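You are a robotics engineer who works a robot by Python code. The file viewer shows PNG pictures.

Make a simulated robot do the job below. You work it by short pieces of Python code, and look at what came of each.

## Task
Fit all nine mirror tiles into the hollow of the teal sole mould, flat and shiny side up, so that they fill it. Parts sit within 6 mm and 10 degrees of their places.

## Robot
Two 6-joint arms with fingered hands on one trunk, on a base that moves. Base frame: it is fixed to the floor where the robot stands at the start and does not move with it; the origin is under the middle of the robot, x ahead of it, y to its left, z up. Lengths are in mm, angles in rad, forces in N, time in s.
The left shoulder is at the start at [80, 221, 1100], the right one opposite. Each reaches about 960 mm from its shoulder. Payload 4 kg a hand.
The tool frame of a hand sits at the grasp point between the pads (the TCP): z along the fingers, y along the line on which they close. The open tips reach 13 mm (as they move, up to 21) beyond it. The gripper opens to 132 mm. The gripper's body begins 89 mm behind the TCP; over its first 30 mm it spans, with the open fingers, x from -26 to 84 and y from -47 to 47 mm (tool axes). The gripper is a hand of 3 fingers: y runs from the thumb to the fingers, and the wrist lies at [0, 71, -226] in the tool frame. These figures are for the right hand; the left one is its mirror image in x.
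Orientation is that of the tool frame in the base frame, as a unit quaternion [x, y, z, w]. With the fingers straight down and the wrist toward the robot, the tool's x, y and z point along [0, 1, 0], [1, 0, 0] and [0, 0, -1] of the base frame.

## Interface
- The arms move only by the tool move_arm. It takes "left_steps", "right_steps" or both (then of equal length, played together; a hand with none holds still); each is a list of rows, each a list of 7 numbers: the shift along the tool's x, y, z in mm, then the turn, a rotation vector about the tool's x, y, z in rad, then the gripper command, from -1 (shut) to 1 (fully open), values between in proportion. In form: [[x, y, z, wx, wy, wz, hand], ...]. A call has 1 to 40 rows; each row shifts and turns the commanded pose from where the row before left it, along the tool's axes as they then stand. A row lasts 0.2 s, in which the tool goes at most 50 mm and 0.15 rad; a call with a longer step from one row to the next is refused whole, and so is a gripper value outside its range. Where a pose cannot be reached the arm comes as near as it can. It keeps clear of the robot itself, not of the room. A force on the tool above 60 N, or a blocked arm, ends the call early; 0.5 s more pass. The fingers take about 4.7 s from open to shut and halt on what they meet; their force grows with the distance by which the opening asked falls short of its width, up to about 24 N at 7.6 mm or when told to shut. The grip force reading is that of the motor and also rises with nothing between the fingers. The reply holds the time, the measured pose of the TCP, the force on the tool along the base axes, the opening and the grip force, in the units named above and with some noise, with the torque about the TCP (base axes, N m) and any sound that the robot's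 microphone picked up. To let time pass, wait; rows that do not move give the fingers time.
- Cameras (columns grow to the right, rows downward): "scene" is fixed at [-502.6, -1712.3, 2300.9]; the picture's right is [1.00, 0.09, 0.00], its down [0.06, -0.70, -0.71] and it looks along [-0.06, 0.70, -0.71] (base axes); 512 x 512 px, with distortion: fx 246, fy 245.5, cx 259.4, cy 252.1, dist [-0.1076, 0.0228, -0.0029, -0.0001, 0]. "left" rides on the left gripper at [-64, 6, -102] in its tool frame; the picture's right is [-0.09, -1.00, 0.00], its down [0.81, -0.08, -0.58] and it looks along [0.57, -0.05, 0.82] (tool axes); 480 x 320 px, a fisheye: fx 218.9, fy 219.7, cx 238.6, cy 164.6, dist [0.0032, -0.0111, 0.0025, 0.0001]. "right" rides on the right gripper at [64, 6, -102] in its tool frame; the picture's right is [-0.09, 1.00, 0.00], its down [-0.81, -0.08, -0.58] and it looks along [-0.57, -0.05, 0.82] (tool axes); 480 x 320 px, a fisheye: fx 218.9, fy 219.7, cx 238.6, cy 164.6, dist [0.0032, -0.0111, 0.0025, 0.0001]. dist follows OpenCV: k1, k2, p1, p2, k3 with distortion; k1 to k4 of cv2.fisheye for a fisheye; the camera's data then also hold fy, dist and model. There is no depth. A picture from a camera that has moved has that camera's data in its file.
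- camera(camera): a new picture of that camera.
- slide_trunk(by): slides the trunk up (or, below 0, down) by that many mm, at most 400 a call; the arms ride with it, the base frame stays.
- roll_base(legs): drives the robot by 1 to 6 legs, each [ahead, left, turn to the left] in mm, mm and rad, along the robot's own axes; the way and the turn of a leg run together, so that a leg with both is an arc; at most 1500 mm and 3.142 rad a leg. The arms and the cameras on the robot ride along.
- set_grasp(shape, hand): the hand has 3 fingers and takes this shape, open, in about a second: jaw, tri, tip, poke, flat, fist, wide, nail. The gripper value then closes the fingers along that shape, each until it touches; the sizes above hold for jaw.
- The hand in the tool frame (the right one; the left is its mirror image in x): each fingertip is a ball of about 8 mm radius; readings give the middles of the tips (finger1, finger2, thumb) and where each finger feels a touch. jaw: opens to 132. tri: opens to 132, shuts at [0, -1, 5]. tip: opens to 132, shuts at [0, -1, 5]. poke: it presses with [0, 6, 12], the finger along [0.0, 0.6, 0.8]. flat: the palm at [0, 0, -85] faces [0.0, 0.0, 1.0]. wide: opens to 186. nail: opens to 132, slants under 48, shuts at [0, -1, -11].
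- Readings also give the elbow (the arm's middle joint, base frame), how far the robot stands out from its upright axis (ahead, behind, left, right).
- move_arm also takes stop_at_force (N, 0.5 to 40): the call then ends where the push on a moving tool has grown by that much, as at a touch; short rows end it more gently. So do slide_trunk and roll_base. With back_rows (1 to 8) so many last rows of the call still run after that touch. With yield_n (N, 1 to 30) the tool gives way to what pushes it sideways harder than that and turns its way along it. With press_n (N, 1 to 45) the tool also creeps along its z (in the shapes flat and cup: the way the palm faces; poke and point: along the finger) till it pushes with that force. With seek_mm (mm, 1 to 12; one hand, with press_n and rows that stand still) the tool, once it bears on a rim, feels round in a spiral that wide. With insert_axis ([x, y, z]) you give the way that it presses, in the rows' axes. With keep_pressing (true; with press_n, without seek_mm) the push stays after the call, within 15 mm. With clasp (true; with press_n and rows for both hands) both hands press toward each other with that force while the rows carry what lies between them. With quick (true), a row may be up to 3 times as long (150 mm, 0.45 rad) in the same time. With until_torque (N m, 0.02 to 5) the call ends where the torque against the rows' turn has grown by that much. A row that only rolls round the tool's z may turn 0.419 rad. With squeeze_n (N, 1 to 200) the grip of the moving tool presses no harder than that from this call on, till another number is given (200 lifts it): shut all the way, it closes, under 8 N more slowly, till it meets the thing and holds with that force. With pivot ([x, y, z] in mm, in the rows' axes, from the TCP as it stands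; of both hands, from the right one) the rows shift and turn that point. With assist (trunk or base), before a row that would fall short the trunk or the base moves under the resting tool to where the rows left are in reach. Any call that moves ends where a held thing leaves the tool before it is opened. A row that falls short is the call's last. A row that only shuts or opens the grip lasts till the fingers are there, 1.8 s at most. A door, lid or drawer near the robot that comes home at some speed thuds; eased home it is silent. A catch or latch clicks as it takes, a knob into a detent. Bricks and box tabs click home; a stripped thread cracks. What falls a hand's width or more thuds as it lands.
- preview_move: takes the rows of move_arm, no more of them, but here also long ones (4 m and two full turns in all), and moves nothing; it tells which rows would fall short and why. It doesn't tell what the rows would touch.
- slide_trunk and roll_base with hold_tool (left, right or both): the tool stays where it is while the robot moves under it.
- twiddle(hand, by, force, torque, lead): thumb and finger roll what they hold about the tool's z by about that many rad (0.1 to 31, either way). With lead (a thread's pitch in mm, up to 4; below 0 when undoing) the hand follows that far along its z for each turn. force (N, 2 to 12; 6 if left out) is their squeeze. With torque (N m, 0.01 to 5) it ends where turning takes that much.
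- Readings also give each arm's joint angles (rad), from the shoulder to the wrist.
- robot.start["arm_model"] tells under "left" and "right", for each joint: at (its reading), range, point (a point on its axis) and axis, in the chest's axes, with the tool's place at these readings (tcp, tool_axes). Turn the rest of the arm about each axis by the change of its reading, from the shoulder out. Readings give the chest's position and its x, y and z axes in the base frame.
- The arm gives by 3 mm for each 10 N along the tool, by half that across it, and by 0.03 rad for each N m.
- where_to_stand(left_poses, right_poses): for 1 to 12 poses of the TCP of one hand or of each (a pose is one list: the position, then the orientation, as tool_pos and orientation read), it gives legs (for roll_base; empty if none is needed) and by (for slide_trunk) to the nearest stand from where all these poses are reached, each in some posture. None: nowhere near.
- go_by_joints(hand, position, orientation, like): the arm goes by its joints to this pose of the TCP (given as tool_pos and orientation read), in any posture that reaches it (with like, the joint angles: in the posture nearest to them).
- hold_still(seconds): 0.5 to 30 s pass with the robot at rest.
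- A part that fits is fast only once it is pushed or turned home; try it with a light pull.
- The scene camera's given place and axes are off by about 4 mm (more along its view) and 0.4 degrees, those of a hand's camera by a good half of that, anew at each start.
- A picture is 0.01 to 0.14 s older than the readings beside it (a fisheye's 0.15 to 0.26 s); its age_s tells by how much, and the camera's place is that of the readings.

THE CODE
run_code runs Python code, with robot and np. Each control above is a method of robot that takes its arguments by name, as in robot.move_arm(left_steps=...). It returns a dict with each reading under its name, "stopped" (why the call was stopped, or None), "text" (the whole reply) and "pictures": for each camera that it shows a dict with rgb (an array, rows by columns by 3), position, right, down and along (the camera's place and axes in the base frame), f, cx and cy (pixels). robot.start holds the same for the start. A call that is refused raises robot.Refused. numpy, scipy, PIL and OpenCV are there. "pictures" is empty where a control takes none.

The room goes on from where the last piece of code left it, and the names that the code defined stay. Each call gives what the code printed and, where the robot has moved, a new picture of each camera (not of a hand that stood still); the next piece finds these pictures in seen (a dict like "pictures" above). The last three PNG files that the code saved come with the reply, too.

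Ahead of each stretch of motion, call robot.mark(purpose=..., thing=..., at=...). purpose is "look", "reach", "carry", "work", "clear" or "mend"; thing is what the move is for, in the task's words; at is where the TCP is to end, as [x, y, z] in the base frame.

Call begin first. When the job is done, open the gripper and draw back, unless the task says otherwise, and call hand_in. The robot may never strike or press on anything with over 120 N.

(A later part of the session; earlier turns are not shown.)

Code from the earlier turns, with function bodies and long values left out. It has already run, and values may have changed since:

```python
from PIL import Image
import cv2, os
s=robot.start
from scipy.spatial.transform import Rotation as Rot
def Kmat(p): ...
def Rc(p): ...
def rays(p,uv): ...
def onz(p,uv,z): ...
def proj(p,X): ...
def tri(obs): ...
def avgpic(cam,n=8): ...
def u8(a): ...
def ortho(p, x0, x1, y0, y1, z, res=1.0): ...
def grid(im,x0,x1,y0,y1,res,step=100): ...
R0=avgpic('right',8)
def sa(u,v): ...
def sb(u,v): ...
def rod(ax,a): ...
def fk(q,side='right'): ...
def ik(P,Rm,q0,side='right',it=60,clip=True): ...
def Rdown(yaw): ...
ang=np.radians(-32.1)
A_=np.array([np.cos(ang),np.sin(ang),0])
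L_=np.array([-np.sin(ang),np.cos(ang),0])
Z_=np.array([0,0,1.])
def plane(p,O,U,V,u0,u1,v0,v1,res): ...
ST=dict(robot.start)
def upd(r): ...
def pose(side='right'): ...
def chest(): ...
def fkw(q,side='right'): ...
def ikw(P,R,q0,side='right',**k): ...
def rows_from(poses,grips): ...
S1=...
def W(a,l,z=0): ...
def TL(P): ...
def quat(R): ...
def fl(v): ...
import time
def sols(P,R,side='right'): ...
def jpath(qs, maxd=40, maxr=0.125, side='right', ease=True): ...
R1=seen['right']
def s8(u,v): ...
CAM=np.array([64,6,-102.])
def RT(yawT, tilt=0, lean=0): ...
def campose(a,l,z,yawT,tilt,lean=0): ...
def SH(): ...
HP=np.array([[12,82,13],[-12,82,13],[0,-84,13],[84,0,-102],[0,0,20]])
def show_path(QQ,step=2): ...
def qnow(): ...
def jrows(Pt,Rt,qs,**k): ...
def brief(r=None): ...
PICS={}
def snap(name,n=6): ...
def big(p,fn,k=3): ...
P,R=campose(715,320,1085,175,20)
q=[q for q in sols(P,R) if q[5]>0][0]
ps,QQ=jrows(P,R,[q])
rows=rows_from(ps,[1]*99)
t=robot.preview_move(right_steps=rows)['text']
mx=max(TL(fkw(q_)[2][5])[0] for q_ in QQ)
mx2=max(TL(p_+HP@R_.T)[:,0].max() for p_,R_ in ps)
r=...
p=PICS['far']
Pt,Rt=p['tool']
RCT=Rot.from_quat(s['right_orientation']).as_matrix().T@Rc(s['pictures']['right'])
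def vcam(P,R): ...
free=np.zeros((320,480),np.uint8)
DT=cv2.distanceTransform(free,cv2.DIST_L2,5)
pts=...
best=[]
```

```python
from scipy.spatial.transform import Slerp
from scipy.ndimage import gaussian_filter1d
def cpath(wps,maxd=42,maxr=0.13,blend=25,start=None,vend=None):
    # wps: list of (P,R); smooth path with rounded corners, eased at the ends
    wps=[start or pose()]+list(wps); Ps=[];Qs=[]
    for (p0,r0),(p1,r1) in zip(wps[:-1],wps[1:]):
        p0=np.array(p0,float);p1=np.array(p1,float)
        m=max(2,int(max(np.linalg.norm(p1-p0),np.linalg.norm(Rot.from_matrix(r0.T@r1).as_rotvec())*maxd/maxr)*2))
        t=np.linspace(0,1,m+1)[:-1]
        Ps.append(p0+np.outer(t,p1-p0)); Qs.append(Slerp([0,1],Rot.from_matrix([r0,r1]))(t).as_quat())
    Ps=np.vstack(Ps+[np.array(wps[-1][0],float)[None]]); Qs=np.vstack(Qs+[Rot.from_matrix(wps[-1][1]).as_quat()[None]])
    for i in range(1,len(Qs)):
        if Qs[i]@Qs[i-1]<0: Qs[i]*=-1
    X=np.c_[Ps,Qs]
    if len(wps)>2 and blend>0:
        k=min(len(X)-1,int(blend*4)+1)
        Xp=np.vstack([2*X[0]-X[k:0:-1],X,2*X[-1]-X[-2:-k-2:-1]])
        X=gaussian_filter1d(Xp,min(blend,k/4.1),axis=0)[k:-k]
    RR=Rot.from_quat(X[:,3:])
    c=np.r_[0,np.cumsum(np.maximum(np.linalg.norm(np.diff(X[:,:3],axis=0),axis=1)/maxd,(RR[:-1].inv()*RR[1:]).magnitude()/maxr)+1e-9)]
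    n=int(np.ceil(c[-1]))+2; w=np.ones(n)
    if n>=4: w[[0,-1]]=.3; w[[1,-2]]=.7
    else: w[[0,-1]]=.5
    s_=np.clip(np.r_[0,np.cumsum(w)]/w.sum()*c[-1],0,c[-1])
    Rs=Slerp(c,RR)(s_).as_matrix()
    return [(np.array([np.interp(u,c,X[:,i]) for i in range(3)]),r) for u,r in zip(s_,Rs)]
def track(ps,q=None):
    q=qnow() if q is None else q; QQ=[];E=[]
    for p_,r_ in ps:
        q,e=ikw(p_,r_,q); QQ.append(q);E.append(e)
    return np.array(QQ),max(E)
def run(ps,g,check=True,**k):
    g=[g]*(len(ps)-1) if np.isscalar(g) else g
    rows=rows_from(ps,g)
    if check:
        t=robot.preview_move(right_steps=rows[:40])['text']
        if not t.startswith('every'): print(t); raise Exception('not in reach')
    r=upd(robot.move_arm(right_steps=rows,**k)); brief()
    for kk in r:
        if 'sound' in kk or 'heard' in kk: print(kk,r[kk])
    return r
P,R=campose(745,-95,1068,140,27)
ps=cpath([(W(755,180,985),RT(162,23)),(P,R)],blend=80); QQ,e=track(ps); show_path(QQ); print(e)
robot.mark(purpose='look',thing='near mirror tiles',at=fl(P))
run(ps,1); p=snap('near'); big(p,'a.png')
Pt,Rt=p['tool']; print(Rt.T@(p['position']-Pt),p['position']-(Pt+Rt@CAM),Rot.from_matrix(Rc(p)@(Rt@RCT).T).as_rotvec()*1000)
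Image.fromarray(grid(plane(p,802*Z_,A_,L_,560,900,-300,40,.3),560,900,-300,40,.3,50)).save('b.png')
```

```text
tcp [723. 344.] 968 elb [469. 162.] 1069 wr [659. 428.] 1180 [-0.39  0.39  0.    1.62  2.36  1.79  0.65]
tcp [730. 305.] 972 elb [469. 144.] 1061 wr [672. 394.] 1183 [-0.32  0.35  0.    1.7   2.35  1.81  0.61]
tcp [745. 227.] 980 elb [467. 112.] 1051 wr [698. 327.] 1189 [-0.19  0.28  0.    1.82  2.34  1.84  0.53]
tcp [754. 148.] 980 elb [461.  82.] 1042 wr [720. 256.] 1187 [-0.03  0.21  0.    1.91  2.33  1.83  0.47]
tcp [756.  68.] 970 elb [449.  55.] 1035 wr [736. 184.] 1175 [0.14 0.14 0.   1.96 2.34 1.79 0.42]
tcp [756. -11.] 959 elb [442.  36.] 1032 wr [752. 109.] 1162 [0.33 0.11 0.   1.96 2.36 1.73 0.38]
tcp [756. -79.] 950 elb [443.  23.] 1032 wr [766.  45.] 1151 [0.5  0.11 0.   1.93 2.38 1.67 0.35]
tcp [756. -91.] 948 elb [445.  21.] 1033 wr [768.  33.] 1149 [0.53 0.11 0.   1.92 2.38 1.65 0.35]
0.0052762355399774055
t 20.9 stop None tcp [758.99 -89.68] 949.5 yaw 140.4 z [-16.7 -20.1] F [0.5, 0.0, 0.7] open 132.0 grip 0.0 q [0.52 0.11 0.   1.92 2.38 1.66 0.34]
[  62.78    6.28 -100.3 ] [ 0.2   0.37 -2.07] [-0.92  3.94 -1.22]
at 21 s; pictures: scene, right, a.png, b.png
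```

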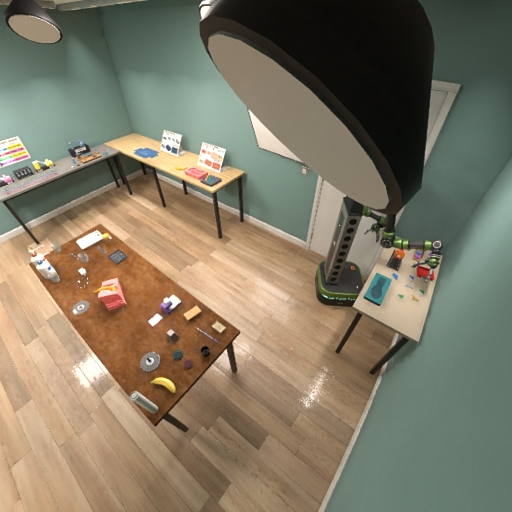

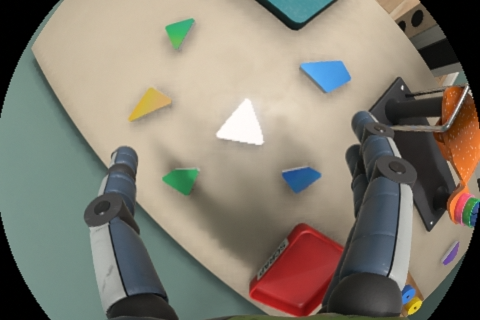

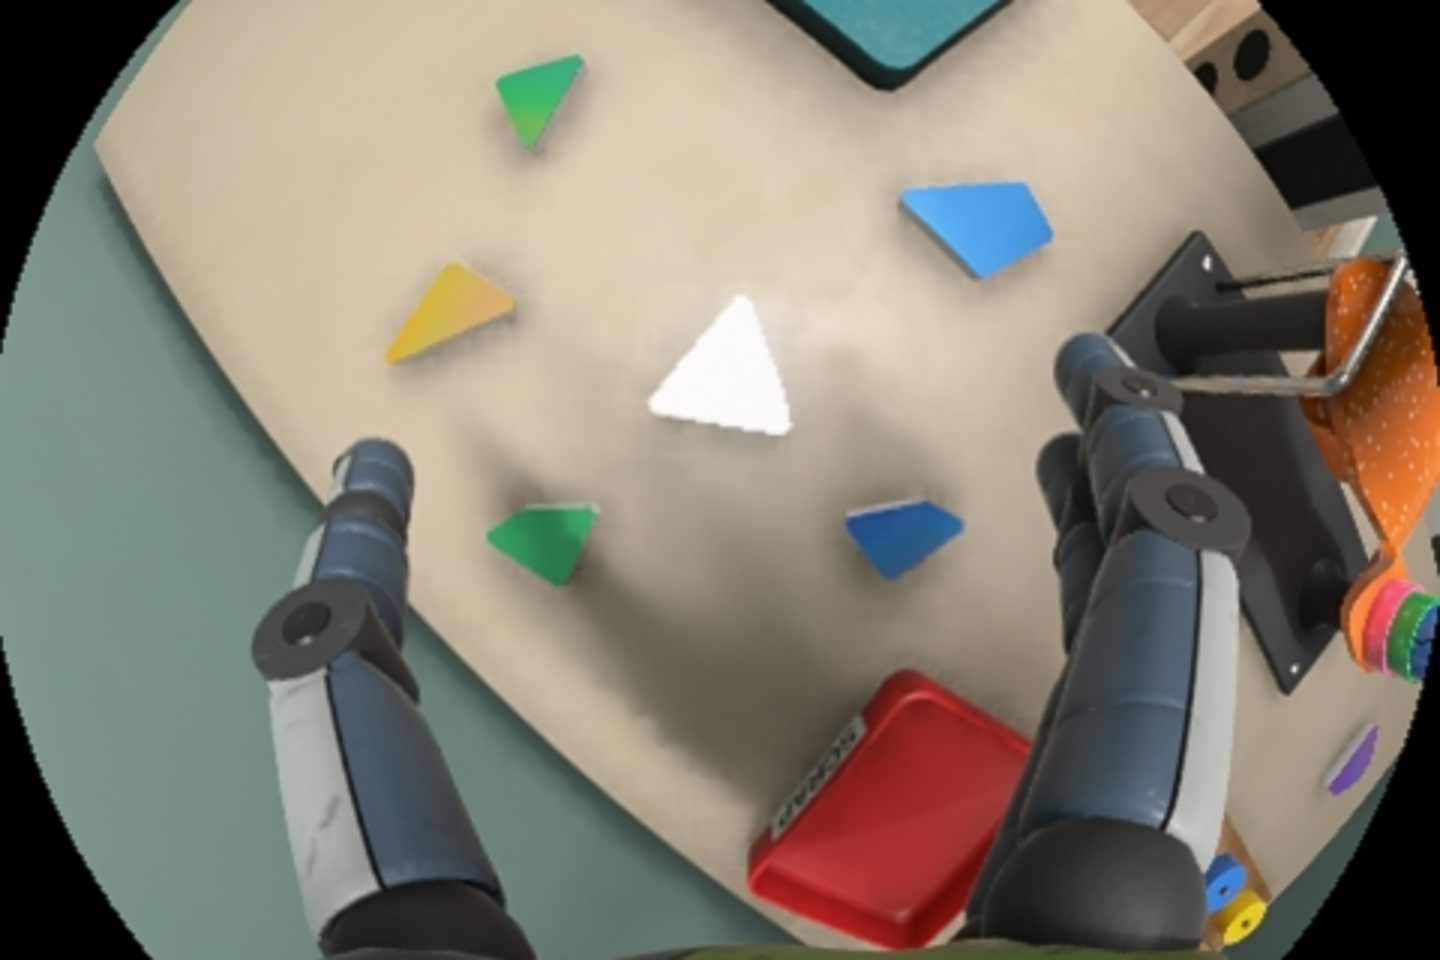

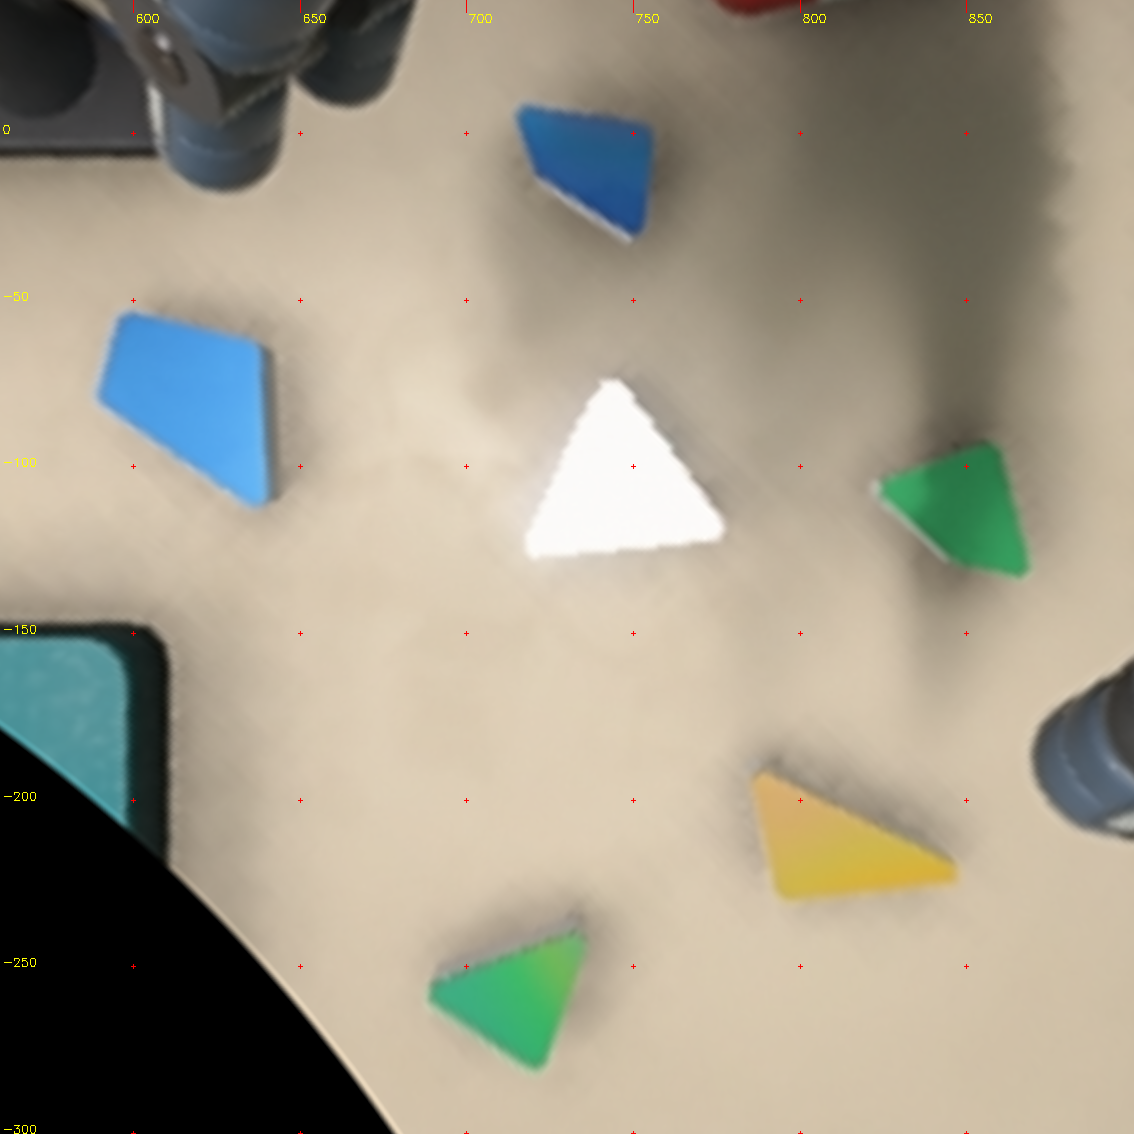

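```python
def H(P,R): T=np.eye(4);T[:3,:3]=R;T[:3,3]=P;return T
def dH(Ta,Tb): d=Ta[:3,3]-Tb[:3,3]; w=Rot.from_matrix(Ta[:3,:3]@Tb[:3,:3].T).as_rotvec()*1000; return np.r_[TL(d),d[2]],np.r_[TL(w),w[2]]
T1=H(*campose(715,320,1085,175,20)); T2=H(*campose(745,-95,1068,140,27)); M1=H(*PICS['far']['tool']); M2=H(*PICS['near']['tool'])
C2=T1@np.linalg.inv(M1)@T2
print(dH(M1,T1),dH(M2,T2),dH(M2,C2))
pts=np.array([W(541+a,l,817) for a,l in [(-30,-170),(30,-170),(-45,-350),(45,-350),(-20,-420),(20,-420)]])
best=[]
for z in (990,1010,1030):
  for yaw in (85,95,105):
    for tilt in (15,20,27):
      for a in range(530,571,10):
        for l in range(-320,-260,10):
            uv=proj(vcam(*campose(a,l,z,yaw,tilt)),pts).round().astype(int)
            best.append((float(DT[uv[:,1].clip(0,319),uv[:,0].clip(0,479)].min()),z,yaw,tilt,a,l))
for z in (990,1010,1030): print(sorted([b for b in best if b[1]==z])[-4:])
for c in [(555,-293,1000,90,15),(555,-293,1000,85,15)]:
    P,R=campose(*c); print(P,proj(vcam(P,R),pts).round(),sols(P,R))
```

```text
(array([-0.58, -0.31,  0.44]), array([ 0.2 , -2.3 , -3.75])) (array([2.51, 0.96, 1.44]), array([-1.63,  2.51,  7.53])) (array([0.34, 0.53, 1.87]), array([-1.43,  0.2 ,  3.78]))
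[(21.0, 990, 85, 15, 560, -300), (22.0, 990, 85, 15, 560, -310), (22.0, 990, 85, 20, 570, -310), (25.0, 990, 85, 20, 570, -320)]
[(25.0, 1010, 85, 15, 560, -320), (25.0, 1010, 85, 15, 560, -300), (25.0, 1010, 85, 15, 560, -290), (25.9844970703125, 1010, 85, 15, 560, -310)]
[(25.0, 1030, 85, 15, 560, -270), (26.0, 1030, 85, 15, 560, -310), (26.0, 1030, 85, 15, 560, -300), (26.393798828125, 1030, 85, 15, 560, -320)]
[ 341.27 -567.04  884.91] [[374.  39.]
 [377. 102.]
 [171.  29.]
 [182. 130.]
 [106.  73.]
 [111. 114.]] [array([1.27, 0.  , 0.  , 1.9 , 2.48, 1.56, 0.65]), array([ 1.27,  0.  ,  0.  ,  1.9 , -0.66, -1.56, -2.49])]
[ 339.08 -569.28  884.91] [[369.  28.]
 [377.  91.]
 [166.  35.]
 [186. 135.]
 [105.  85.]
 [114. 125.]] [array([1.28, 0.03, 0.  , 1.87, 2.45, 1.6 , 0.71]), array([ 1.28,  0.03,  0.  ,  1.87, -0.69, -1.6 , -2.43])]
at 21 s; pictures: none, as the robot has not moved
```

```python
CMD=(C2[:3,3].copy(),C2[:3,:3].copy())
def blendcmd(c,k=.4):
    p,R=pose(); return (c[0]+k*(p-c[0]),Rot.from_rotvec(k*Rot.from_matrix(R@c[1].T).as_rotvec()).as_matrix()@c[1])
CMD=blendcmd(CMD)
def go(wps,g,maxd=42,maxr=.13,blend=25,dry=False,start=None,**k):
    global CMD
    ps=cpath(wps,maxd,maxr,blend,start=start or CMD)
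    if callable(g): g=[g(i,len(ps)-1,ps[i+1]) for i in range(len(ps)-1)]
    if dry:
        QQ,e=track(ps); show_path(QQ); print('ikerr',e,'rows',len(ps)-1,robot.preview_move(right_steps=rows_from(ps,[1]*99)[:40])['text'].split('\n')[0]); return ps
    r=run(ps,g,**k)
    print('  dev',dH(H(*pose()),H(*ps[-1])))
    CMD=pose() if (r['stopped'] or 'press_n' in k) else blendcmd(ps[-1])
    return r
P,R=campose(558,-297,1003,87,18)
robot.mark(purpose='look',thing='hollow of the teal sole mould',at=fl(P))
go([(P,R)],1); p=snap('mould',10); big(p,'a.png')
Pt,Rt=p['tool']; print(p['position']-(Pt+Rt@CAM),Rot.from_matrix(Rc(p)@(Rt@RCT).T).as_rotvec()*1000)
Image.fromarray(grid(plane(p,817*Z_,A_,L_,460,630,-460,-130,.3),460,630,-460,-130,.3,50)).save('b.png')
```

```text
t 24.1 stop None tcp [ 586.53 -302.34] 886.9 yaw 87.2 z [-17.8   1. ] F [-0.5, -0.1, -0.7] open 132.0 grip 0.1 q [1.28 0.03 0.   1.87 2.43 1.61 0.65]
  dev (array([-0.46,  2.19,  0.68]), array([1.74, 2.09, 3.44]))
[-1.26  0.89  0.04] [ 2.22  0.46 -0.33]
at 24 s; pictures: scene, right, a.png, b.png
```

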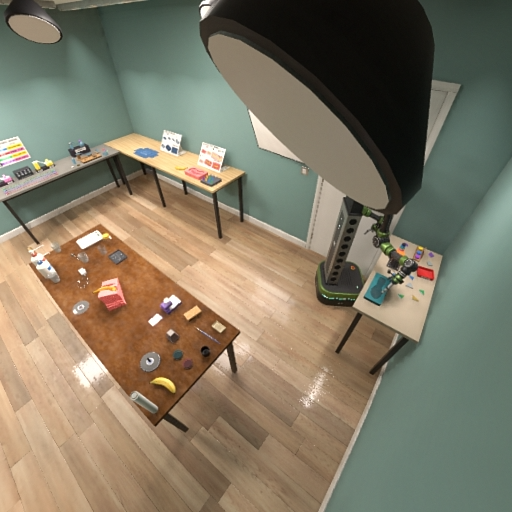

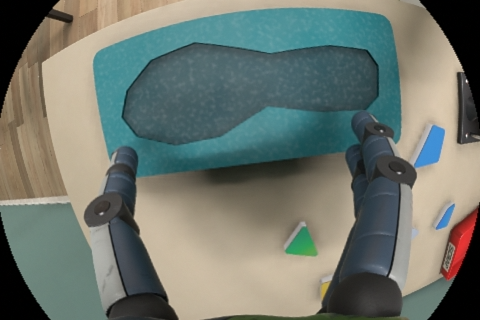

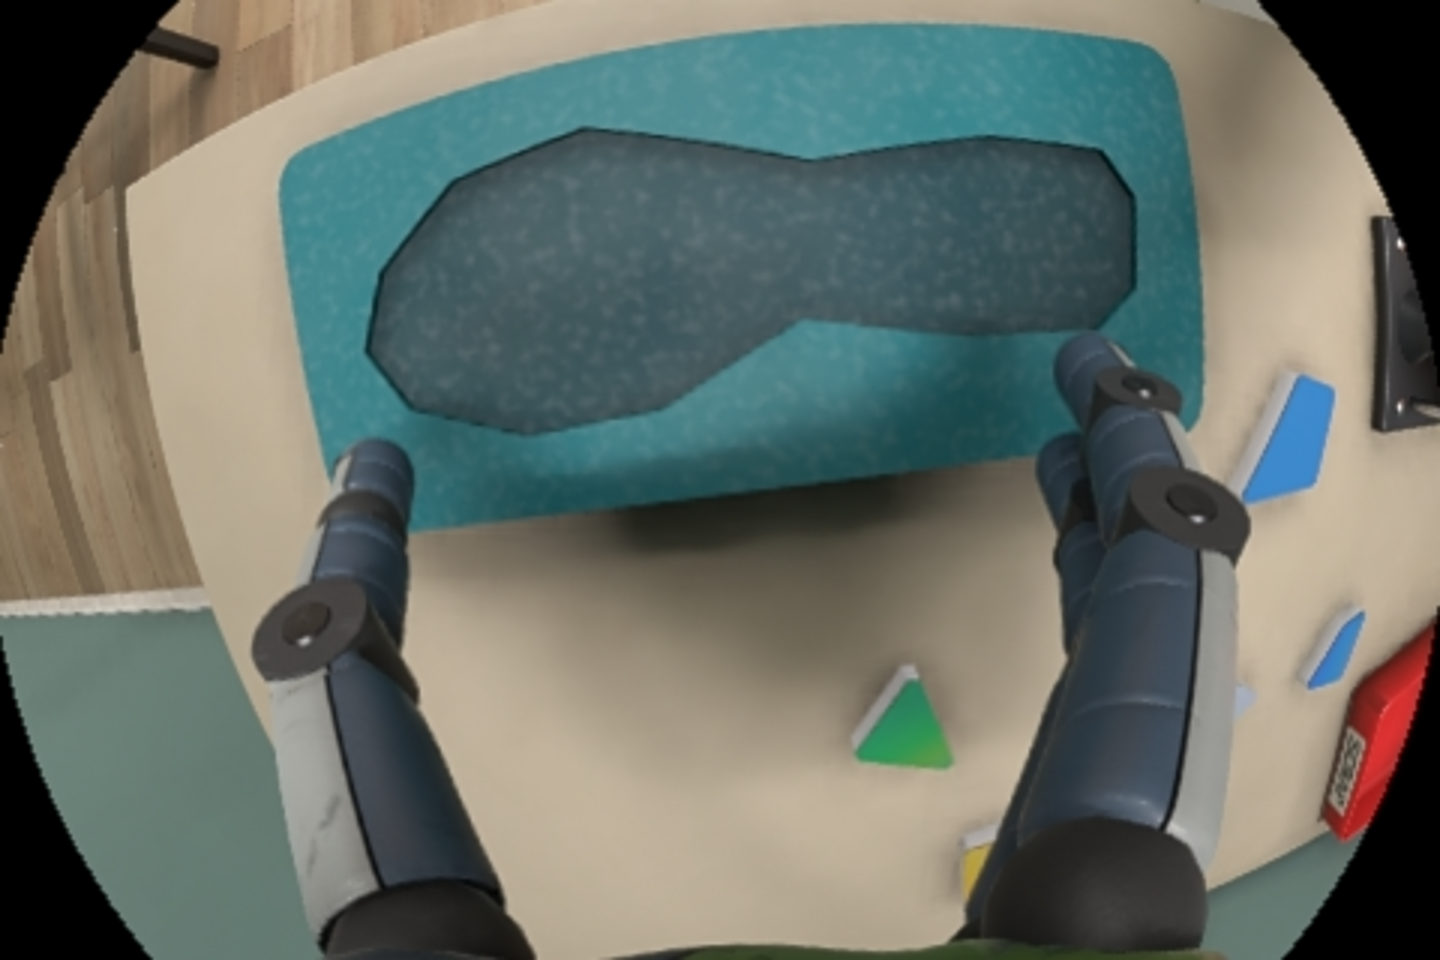

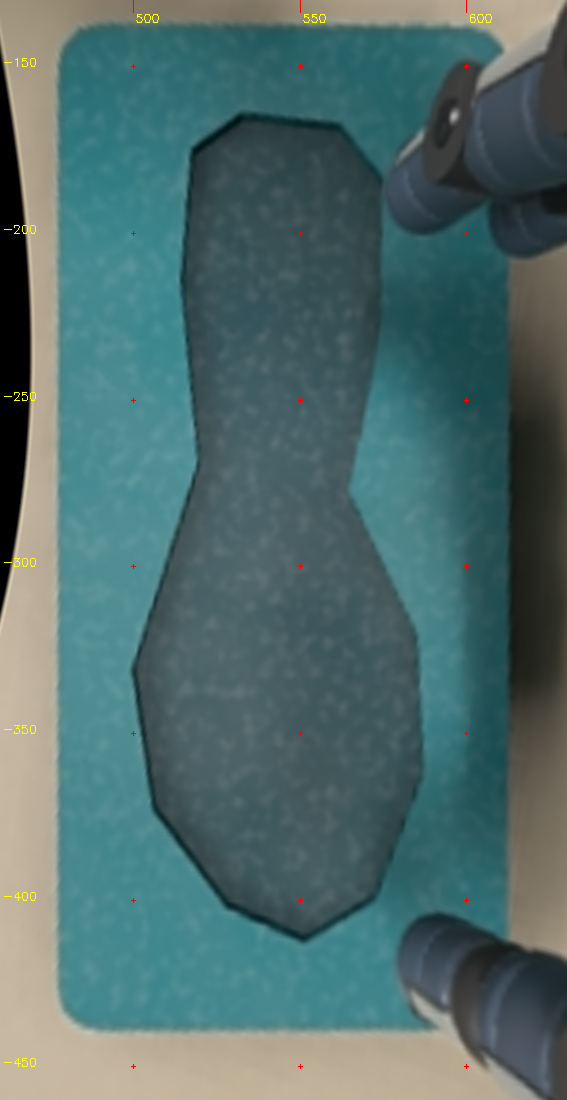

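```python
HE=np.zeros(6)
def cam(name,he=None,dp=None):
    p=PICS[name]; he=HE if he is None else he; P,R=p['tool']
    if dp is None: dp=p.get('dp',np.zeros(6))
    P=P+dp[:3]; R=Rot.from_rotvec(dp[3:]/1000).as_matrix()@R
    q=dict(p); M=R@Rot.from_rotvec(he[3:]/1000).as_matrix()@RCT
    q.update(position=P+R@(CAM+he[:3]),right=M[:,0],down=M[:,1],along=M[:,2]); return q
N,M=cam('near'),cam('mould')
for nm,a,b in [('g2a',(581,57),(911,680)),('g2b',(498,80),(857,762)),('g2c',(529,146),(951,766)),('b1a',(902,196),(1243,499)),('b1b',(1026,183),(1300,375)),('b1c',(1053,236),(1334,389)),('b1d',(984,277),(1314,486)),('mc',(892,68),(1195,424))]:
    X,e=tri([(N,sb(*a)),(M,sb(*b))]); print(nm,TL(X),X[2],e)
def crop(name,c,z,h=50,res=.25): return u8(plane(cam(name),z*Z_,A_,L_,c[0]-h,c[0]+h,c[1]-h,c[1]+h,res))
Image.fromarray(np.vstack([np.hstack([crop(n_,c,z) for c,z in [((715,-257),804),((618,-80),804),((590,-165),820)]]) for n_ in ('near','mould')])).save('a.png')
```

```text
g2a [ 691.38 -250.58] 813.603077967204 [0.3, 0.3]
g2b [ 723.25 -271.01] 815.9820305098676 [0.1, 0.1]
g2c [ 735.22 -234.16] 814.587817772432 [0.6, 0.6]
b1a [ 643.07 -109.84] 813.1982215522805 [0.3, 0.3]
b1b [596.05 -79.67] 814.2402471370949 [0.4, 0.4]
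b1c [603.04 -55.4 ] 814.1700018356157 [0.1, 0.1]
b1d [642.37 -64.09] 814.6178071453475 [0.6, 0.6]
mc [ 608.25 -150.11] 826.218745542254 [0.9, 0.9]
at 24 s; pictures: a.png
```

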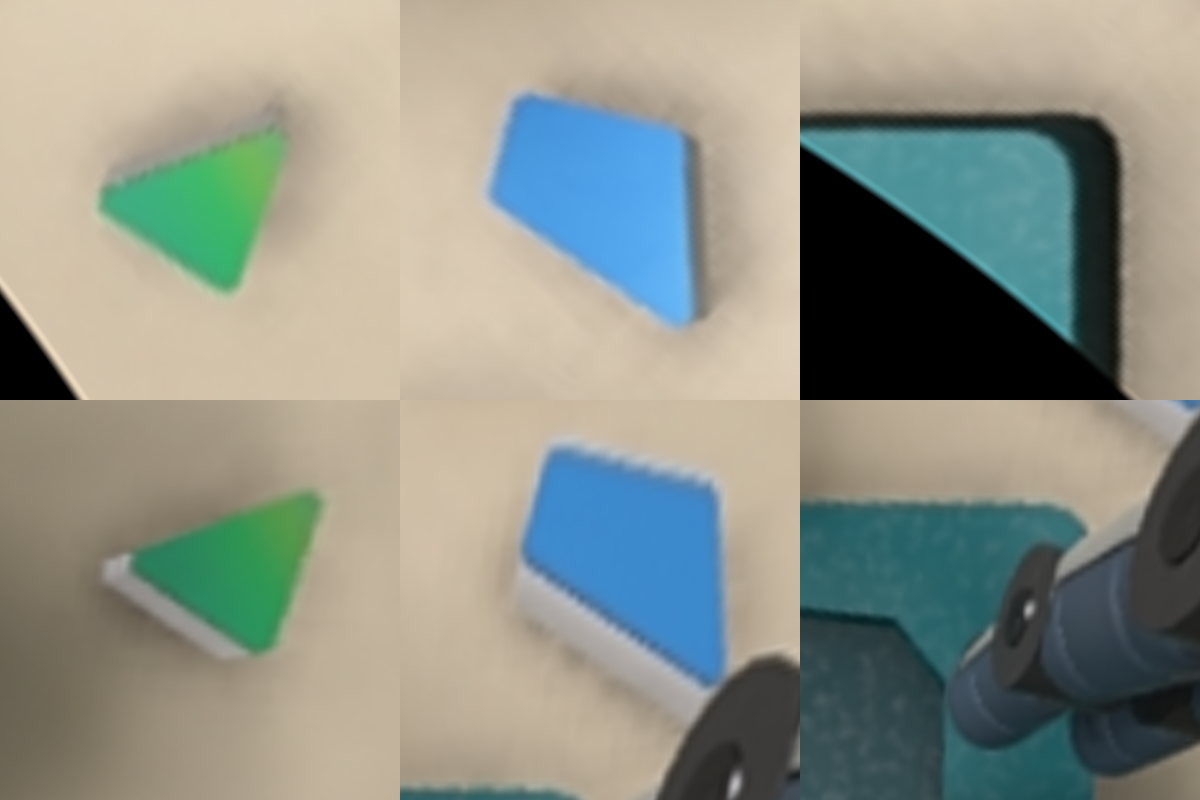

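```python
from scipy.ndimage import map_coordinates
ZTILE=814.; ZM=827.
def W2(xy,z): xy=np.array(xy,float).reshape(-1,2); return xy[:,:1]*A_+xy[:,1:]*L_+z*Z_
def sample(p,X):
    uv=proj(p,X)
    return np.stack([map_coordinates(p['rgb'][...,c],[uv[:,1],uv[:,0]],order=3,mode='nearest') for c in range(3)],-1)
def rez(p,xy,z0,z1):
    X=W2(xy,z0); o=p['position']; return TL(o+(X-o)*(z1-o[2])/(z0-o[2]))
def area(P): P=np.array(P); return .5*np.sum(P[:,0]*np.roll(P[:,1],-1)-P[:,1]*np.roll(P[:,0],-1))
def cen(P):
    P=np.array(P); Q=np.roll(P,-1,0); c=P[:,0]*Q[:,1]-P[:,1]*Q[:,0]; return ((P+Q)*c[:,None]).sum(0)/(3*c.sum())
def ccw(P): P=np.array(P,float); return P if area(P)>0 else P[::-1]
def edgepts(p,a,b,z,w=3.,margin=5,mode='chroma',step=1.0):
    d=b-a; Ln=np.linalg.norm(d); d=d/Ln; nrm=np.array([d[1],-d[0]])
    m0,m1=(margin,margin) if np.isscalar(margin) else margin
    ts=np.arange(min(m0,Ln*.3),Ln-min(m1,Ln*.3),step); us=np.arange(-w,w+.01,.1)
    XY=a+ts[:,None,None]*d+us[None,:,None]*nrm
    C=sample(p,W2(XY,z)).reshape(len(ts),len(us),3)
    if mode=='chroma': C=C-C.mean(-1,keepdims=True)
    v=C[:,-6:].mean(1)-C[:,:6].mean(1); vn=np.linalg.norm(v,axis=1)+1e-6
    f=(C*v[:,None]).sum(-1)/vn[:,None]
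    g=gaussian_filter1d(f,6,axis=1,order=1,mode='nearest')
    k=g.argmax(1)
    return a+ts[:,None]*d+us[k][:,None]*nrm,vn
def fitline(E):
    w=np.ones(len(E))
    for it in range(6):
        c=(E*w[:,None]).sum(0)/w.sum(); u,s_,vt=np.linalg.svd((E-c)*np.sqrt(w)[:,None]); nr=vt[1]; r=(E-c)@nr; w=1/(1+(r/.35)**2)
    return nr,nr@c,np.sqrt((w*r*r).sum()/w.sum())
def margins(P):
    out=[]
    for i in range(len(P)):
        u=P[i-1]-P[i];v=P[(i+1)%len(P)]-P[i]; an=np.arccos(u@v/np.linalg.norm(u)/np.linalg.norm(v)); out.append(2.5+3/np.tan(an/2))
    return out
def refine(p,P,z,mode='chroma',it=3,w=3.):
    P=ccw(P); n=len(P)
    for k in range(it):
        mg=margins(P)
        Ls=[fitline(edgepts(p,P[i],P[(i+1)%n],z,w,(mg[i],mg[(i+1)%n]),mode)[0]) for i in range(n)]
        P=np.array([np.linalg.solve([Ls[i-1][0],Ls[i][0]],[Ls[i-1][1],Ls[i][1]]) for i in range(n)])
    return P,[round(l[2],2) for l in Ls]
def px(pts,a0,l1,res=.3): return np.array([(a0+u*res,l1-v*res) for u,v in pts])
init={'blue2':('near',px([(514,103),(656,126),(644,241),(535,174)],560,40)),
'blue1':('near',px([(119,310),(263,344),(271,516),(96,398)],560,40)),
'silver1':('near',px([(608,366),(734,538),(519,559)],560,40)),
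'green1':('near',px([(868,487),(996,438),(1033,579),(954,561)],560,40)),
'yellow':('near',px([(750,764),(985,878),(779,901)],560,40)),
'green2':('near',px([(419,992),(591,928),(540,1076)],560,40)),
'purple1':('far',px([(953,96),(1073,244),(990,353),(891,285)],540,450)),
'silver2':('far',px([(975,552),(1115,694),(994,765),(928,648)],540,450))}
T={}
for k,(v,P0) in init.items():
    T[k],e=refine(cam(v),rez(PICS[v],P0,802,ZTILE),ZTILE,mode='rgb' if k=='silver1' else 'chroma',it=4)
    print(k,cen(T[k]),round(area(T[k])),np.linalg.norm(np.roll(T[k],-1,0)-T[k],axis=1),np.array(e))
P0=px([(241,112),(341,123),(383,183),(380,318),(350,490),(417,634),(423,771),(377,897),(303,943),(225,907),(152,808),(132,667),(196,460),(180,285),(190,149)],460,-130)
HOL,e=refine(cam('mould'),rez(PICS['mould'],P0,817,ZM),ZM,it=4,w=2.5)
print(HOL,area(HOL),np.linalg.norm(np.roll(HOL,-1,0)-HOL,axis=1),np.array(e),sum(area(t) for t in T.values()))
def overlay(name,c,z,polys,h=50,res=.25,col=(255,0,0)):
    im=crop(name,c,z,h,res).copy()
    for P in polys:
        cv2.polylines(im,[np.round(np.c_[(P[:,0]-c[0]+h)/res,(c[1]+h-P[:,1])/res]*16).astype(np.int32)],True,col,1,cv2.LINE_AA,4)
    return im
ims=[overlay(init[k][0],cen(T[k]),ZTILE,[T[k]]) for k in T]+[crop('far',(600,370),ZTILE)]
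Image.fromarray(np.vstack([np.hstack(ims[i:i+3]) for i in (0,3,6)])).save('a.png')
Image.fromarray(overlay('mould',(545,-290),ZM,[HOL],h=135)).save('b.png')
Image.fromarray(crop('near',(600,370),ZTILE)).save('c.png')
```

```text
blue2 [738.77 -11.16] 965 [36.81 34.5  41.73 21.55] [0.09 0.05 0.07 0.02]
blue1 [623.54 -79.85] 1795 [60.74 50.93 41.53 27.16] [0.09 0.07 0.06 0.05]
silver1 [ 746.54 -105.07] 1762 [64.34 63.63 63.4 ] [0.21 0.23 0.26]
green1 [ 846.24 -111.55] 1001 [23.11 41.69 38.81 33.03] [0.07 0.08 0.06 0.05]
yellow [ 809.21 -209.14] 1207 [59.48 76.02 40.87] [0.07 0.04 0.04]
green2 [ 717.07 -252.19] 969 [45.74 55.04 43.66] [0.05 0.07 0.09]
purple1 [825.91 376.49] 2053 [35.41 39.37 55.83 58.  ] [0.05 0.09 0.06 0.15]
silver2 [834.66 252.96] 1705 [39.8  41.06 58.65 32.  ] [0.1  0.09 0.09 0.16]
[[ 521.13 -181.54]
 [ 518.19 -219.35]
 [ 523.03 -270.45]
 [ 504.28 -329.47]
 [ 510.27 -368.9 ]
 [ 531.16 -396.85]
 [ 552.79 -406.56]
 [ 572.88 -395.14]
 [ 587.17 -358.46]
 [ 585.15 -319.06]
 [ 565.77 -278.64]
 [ 574.68 -235.08]
 [ 575.18 -190.77]
 [ 562.43 -174.56]
 [ 534.87 -171.77]] 13578.16683585511 [37.93 51.32 61.93 39.89 34.89 23.71 23.1  39.36 39.45 44.82 44.47 44.31
 20.62 27.7  16.86] [0.06 0.05 0.06 0.07 0.07 0.1  0.09 0.19 0.08 0.06 0.1  0.13 0.12 0.2
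 0.07] 11456.49097308248
Traceback (most recent call last):
  File "code19", line 65, in <module>
    Image.fromarray(np.vstack([np.hstack(ims[i:i+3]) for i in (0,3,6)])).save('a.png')
                               ~~~~~~~~~^^^^^^^^^^^^
ValueError: all the input array dimensions except for the concatenation axis must match exactly, but along dimension 0, the array at index 0 has size 401 and the array at index 1 has size 400
at 24 s; pictures: none, as the robot has not moved
```

```python
def crop(name,c,z,h=50,res=.25):
    n=int(round(2*h/res)); return u8(plane(cam(name),z*Z_,A_,L_,c[0]-h,c[0]+h,c[1]-h,c[1]+h,res))[:n,:n]
ims=[overlay(init[k][0],cen(T[k]),ZTILE,[T[k]]) for k in T]+[crop('far',(600,370),ZTILE)]
Image.fromarray(np.vstack([np.hstack(ims[i:i+3]) for i in (0,3,6)])).save('a.png')
Image.fromarray(overlay('mould',(545,-290),ZM,[HOL],h=135)).save('b.png')
Image.fromarray(crop('near',(600,370),ZTILE)).save('c.png')
try:
    import shapely; print(shapely.__version__)
except Exception as e: print(e)
try:
    import matplotlib; print(matplotlib.__version__)
except Exception as e: print(e)
```

```text
No module named 'shapely'
No module named 'matplotlib'
at 24 s; pictures: a.png, b.png, c.png
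```

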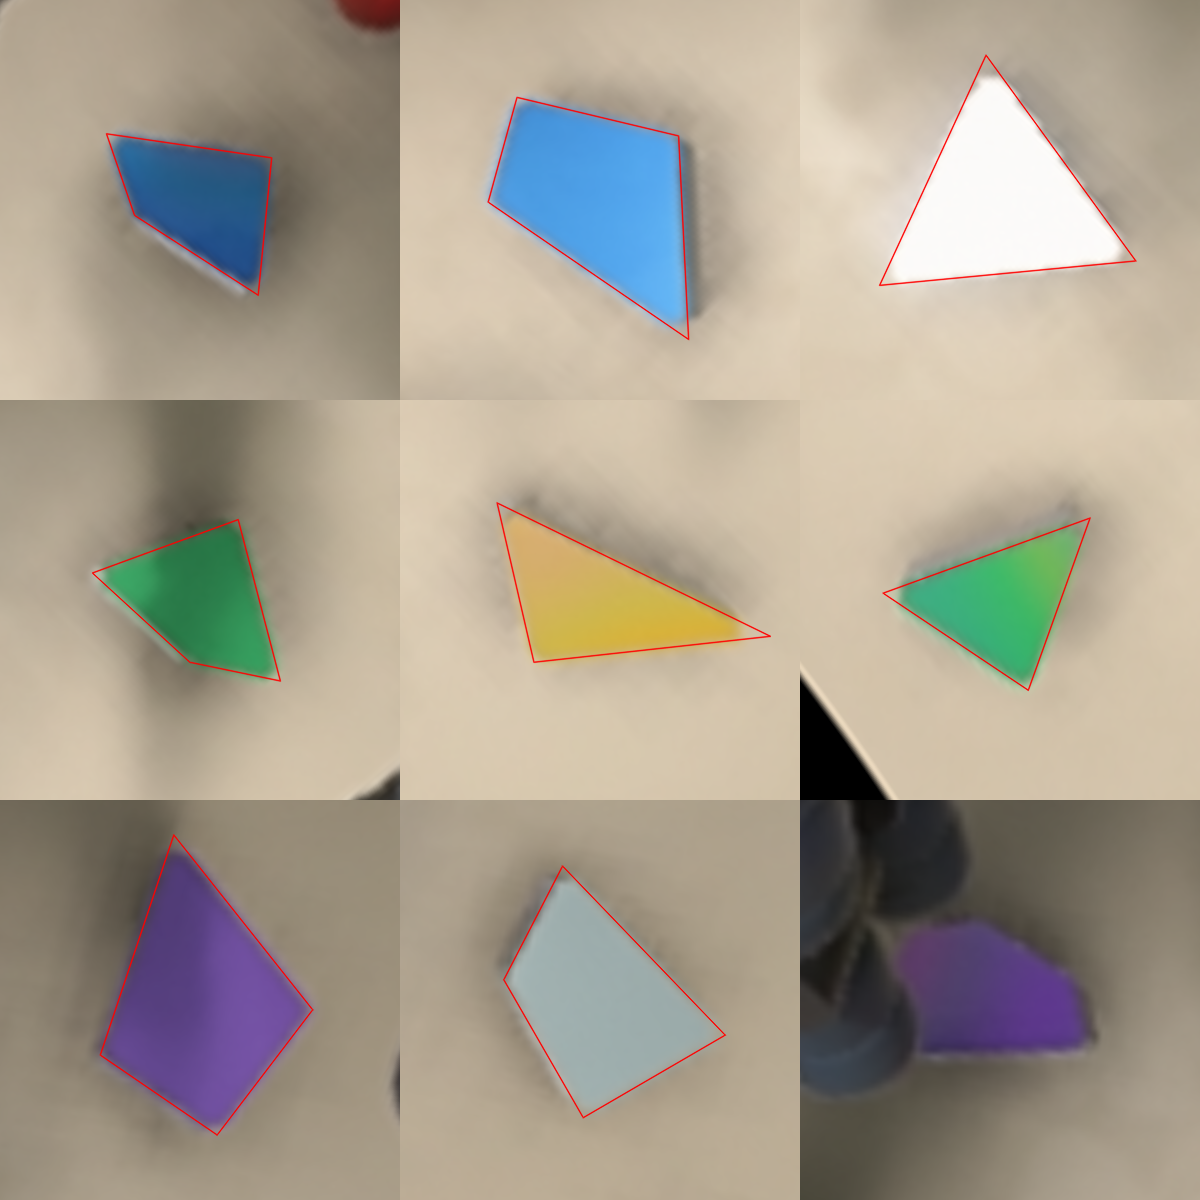

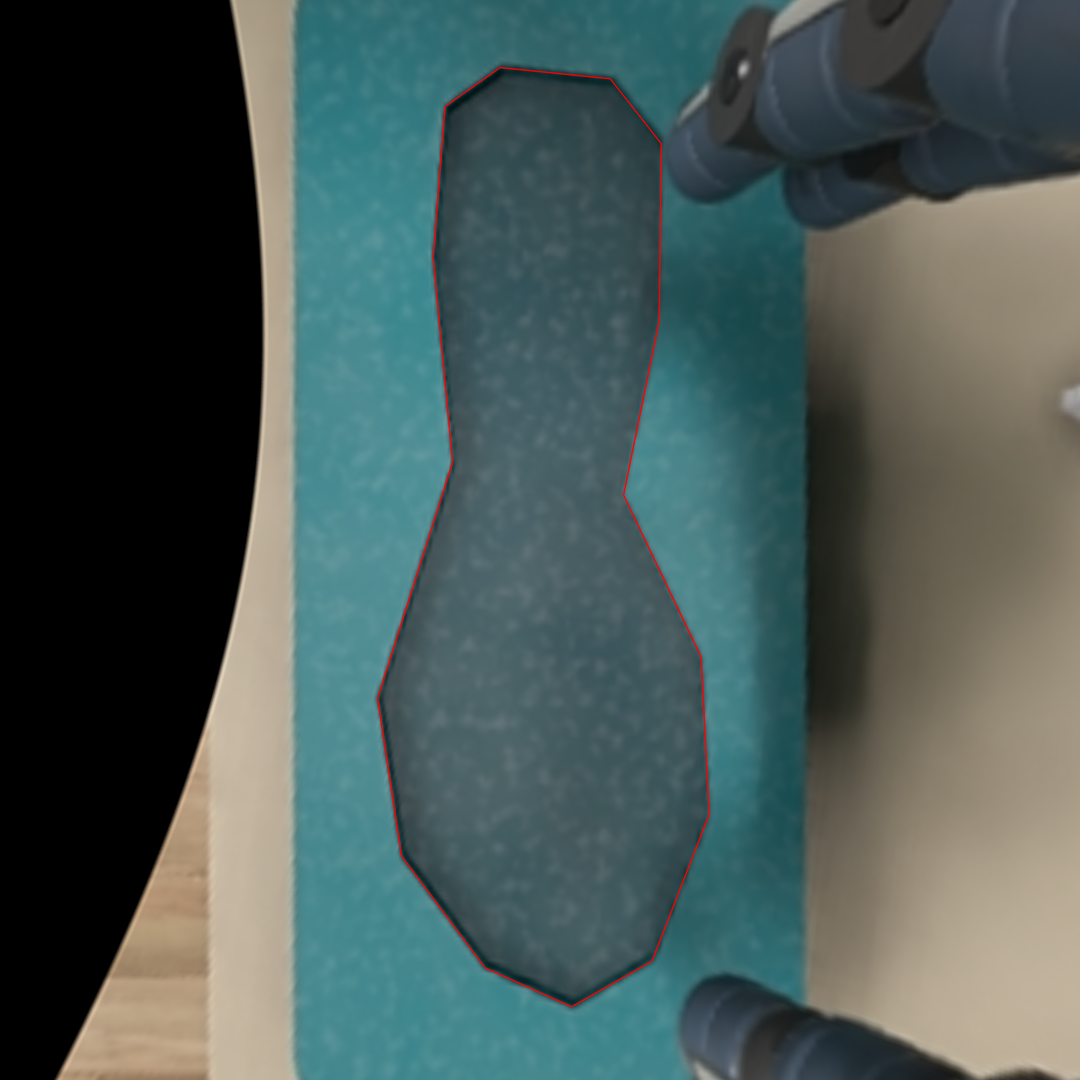

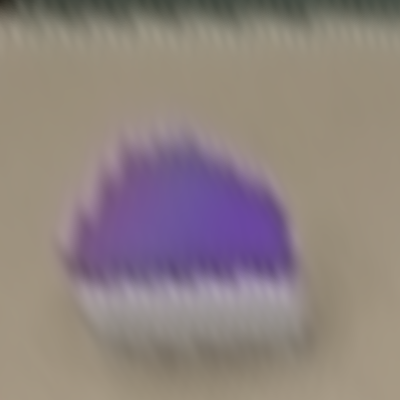

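```python
P0=px([(1094-800,1050-800),(1076-800,980-800),(977-800,918-800),(908-800,928-800),(860-800,1056-800)],550,420,.25)
T['purple2']=ccw(P0); print(np.linalg.norm(np.roll(T['purple2'],-1,0)-T['purple2'],axis=1),area(T['purple2']))
def rot2(t): return np.array([[np.cos(t),-np.sin(t)],[np.sin(t),np.cos(t)]])
def chamfer(P,w=4.5):
    out=[]
    for i in range(len(P)):
        u=P[i-1]-P[i];v=P[(i+1)%len(P)]-P[i];u/=np.linalg.norm(u);v/=np.linalg.norm(v);an=np.arccos(u@v)
        if an<np.radians(80): d=w/2/np.sin(an/2); out+=[P[i]+u*d,P[i]+v*d]
        else: out.append(P[i])
    return np.array(out)
def perim(P,step=2.):
    return np.vstack([a+(b-a)*np.linspace(0,1,max(1,int(round(np.linalg.norm(b-a)/step))),endpoint=False)[:,None] for a,b in zip(P,np.roll(P,-1,0))])
G0=np.array([440,-470.]); GR=.5; GS=(720,440)
def ras(P,im,v): cv2.fillPoly(im,[np.round((P-G0)/GR*16).astype(np.int32)],v,cv2.LINE_8,4)
def sdf(polys):
    im=np.zeros(GS,np.uint8); ras(HOL,im,1)
    for P in polys: ras(P,im,0)
    return (cv2.distanceTransform(im,cv2.DIST_L2,5)-cv2.distanceTransform(1-im,cv2.DIST_L2,5))*GR
TC={k:T[k]-cen(T[k]) for k in T}; TP={k:np.vstack([perim(chamfer(TC[k])),[[0,0]]]) for k in T}
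def placed(k,x): return TC[k]@rot2(x[2]).T+x[:2]
t0=time.time(); beam=[(0,{})]
for depth in range(9):
    new={}
    for sc,stt in beam:
        polys=[placed(k,x) for k,x in stt.items()]; D=sdf(polys)
        edges=[(a,b) for a,b in zip(HOL,np.roll(HOL,-1,0))]+[(b,a) for P in polys for a,b in zip(P,np.roll(P,-1,0))]
        ed=[]
        for a,b in edges:
            d=(b-a)/np.linalg.norm(b-a); nn=np.array([-d[1],d[0]]); q=((a+(b-a)*np.array([[.25],[.5],[.75]])+nn*5-G0)/GR).astype(int)
            if D[q[:,1],q[:,0]].max()>3: ed.append((a,b,d,nn))
        for k in T:
            if k in stt: continue
            for i in range(len(TC[k])):
                u=TC[k][(i+1)%len(TC[k])]-TC[k][i]; lu=np.linalg.norm(u)
                for a,b,d,nn in ed:
                    th=np.arctan2(d[1],d[0])-np.arctan2(u[1],u[0]); Rm=rot2(th); le=np.linalg.norm(b-a)
                    sl=np.arange(min(0,le-lu)-3,max(0,le-lu)+3.1,1.)
                    cs=a+nn*.7+sl[:,None]*d-Rm@TC[k][i]
                    q=((cs[:,None]+(TP[k]@Rm.T)[None]-G0)/GR+.5).astype(int)
                    v=D[q[...,1].clip(0,GS[0]-1),q[...,0].clip(0,GS[1]-1)]
                    s_=np.exp(-((v-.6)/1.3)**2).sum(1)*2-len(TP[k])*1.0-1000*(v.min(1)<-2.2)
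                    j=s_.argmax()
                    if s_[j]>-100:
                        s2=dict(stt); s2[k]=np.r_[cs[j],(th+np.pi)%(2*np.pi)-np.pi]
                        key=tuple(sorted((kk,round(x[0]/8),round(x[1]/8),round(x[2]/.4)) for kk,x in s2.items()))
                        if key not in new or new[key][0]<sc+s_[j]: new[key]=(sc+s_[j],s2)
    if not new: break
    beam=sorted(new.values(),key=lambda x:-x[0])[:60]
    print(depth,len(new),[round(b[0]) for b in beam[:6]],round(time.time()-t0))
COL=dict(blue1=(80,160,240),blue2=(30,90,170),silver1=(235,235,235),silver2=(160,180,180),green1=(40,140,70),green2=(70,200,110),yellow=(220,180,60),purple1=(110,70,160),purple2=(150,70,200))
def drawsol(sol,sc=4,extra=None):
    im=np.full((260*sc,130*sc,3),40,np.uint8); f=lambda P:np.round(np.c_[(P[:,0]-480)*sc,(-160-P[:,1])*sc]*16).astype(np.int32)
    for k,x in sol.items():
        cv2.fillPoly(im,[f(chamfer(placed(k,x)))],COL[k],cv2.LINE_AA,4)
    for k,x in sol.items():
        cv2.polylines(im,[f(chamfer(placed(k,x)))],True,(0,0,0),1,cv2.LINE_AA,4); c=f(x[None,:2])[0]//16; cv2.putText(im,k,(c[0]-25,c[1]),0,.45,(0,0,0),1)
    cv2.polylines(im,[f(HOL)],True,(255,0,0),1,cv2.LINE_AA,4)
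    for P in extra or []: cv2.polylines(im,[f(P)],True,(255,255,0),1,cv2.LINE_AA,4)
    return im
Image.fromarray(np.hstack([drawsol(b[1]) for b in beam[:3]])).save('a.png')
SOL=beam[0][1]
for k,x in SOL.items(): print(k,x[:2],np.degrees(x[2]))
```

```text
[18.07 29.2  17.43 34.18 58.52] 1429.875
0 308 [-17, -17, -20, -20, -20, -20] 0
1 13773 [3, -1, -2, -2, -7, -7] 5
2 10455 [20, 20, 14, 12, 12, 11] 9
3 8117 [26, 22, 21, 19, 19, 15] 12
4 5264 [37, 36, 35, 33, 32, 30] 14
5 3746 [56, 55, 55, 35, 34, 32] 15
6 2063 [71, 70, 68, 68, 64, 61] 17
7 597 [86, 85, 84, 83, 82, 81] 18
8 19 [115, 109, 108, 106, 103, 103] 18
purple2 [ 542.1 -190.4] 26.274330278668486
silver1 [ 555.65 -220.72] -37.44325630551264
blue1 [ 542.53 -254.18] -176.1722669641774
yellow [ 530.77 -293.08] -113.8883409682854
green2 [ 560.25 -301.47] 149.83754423935756
silver2 [ 525.75 -343.96] -21.30882844751676
purple1 [ 561.76 -335.22] 41.315015845837735
blue2 [ 566.21 -377.76] 102.57606269865437
green1 [ 537.9  -382.66] -10.71552596267277
at 24 s; pictures: a.png
```

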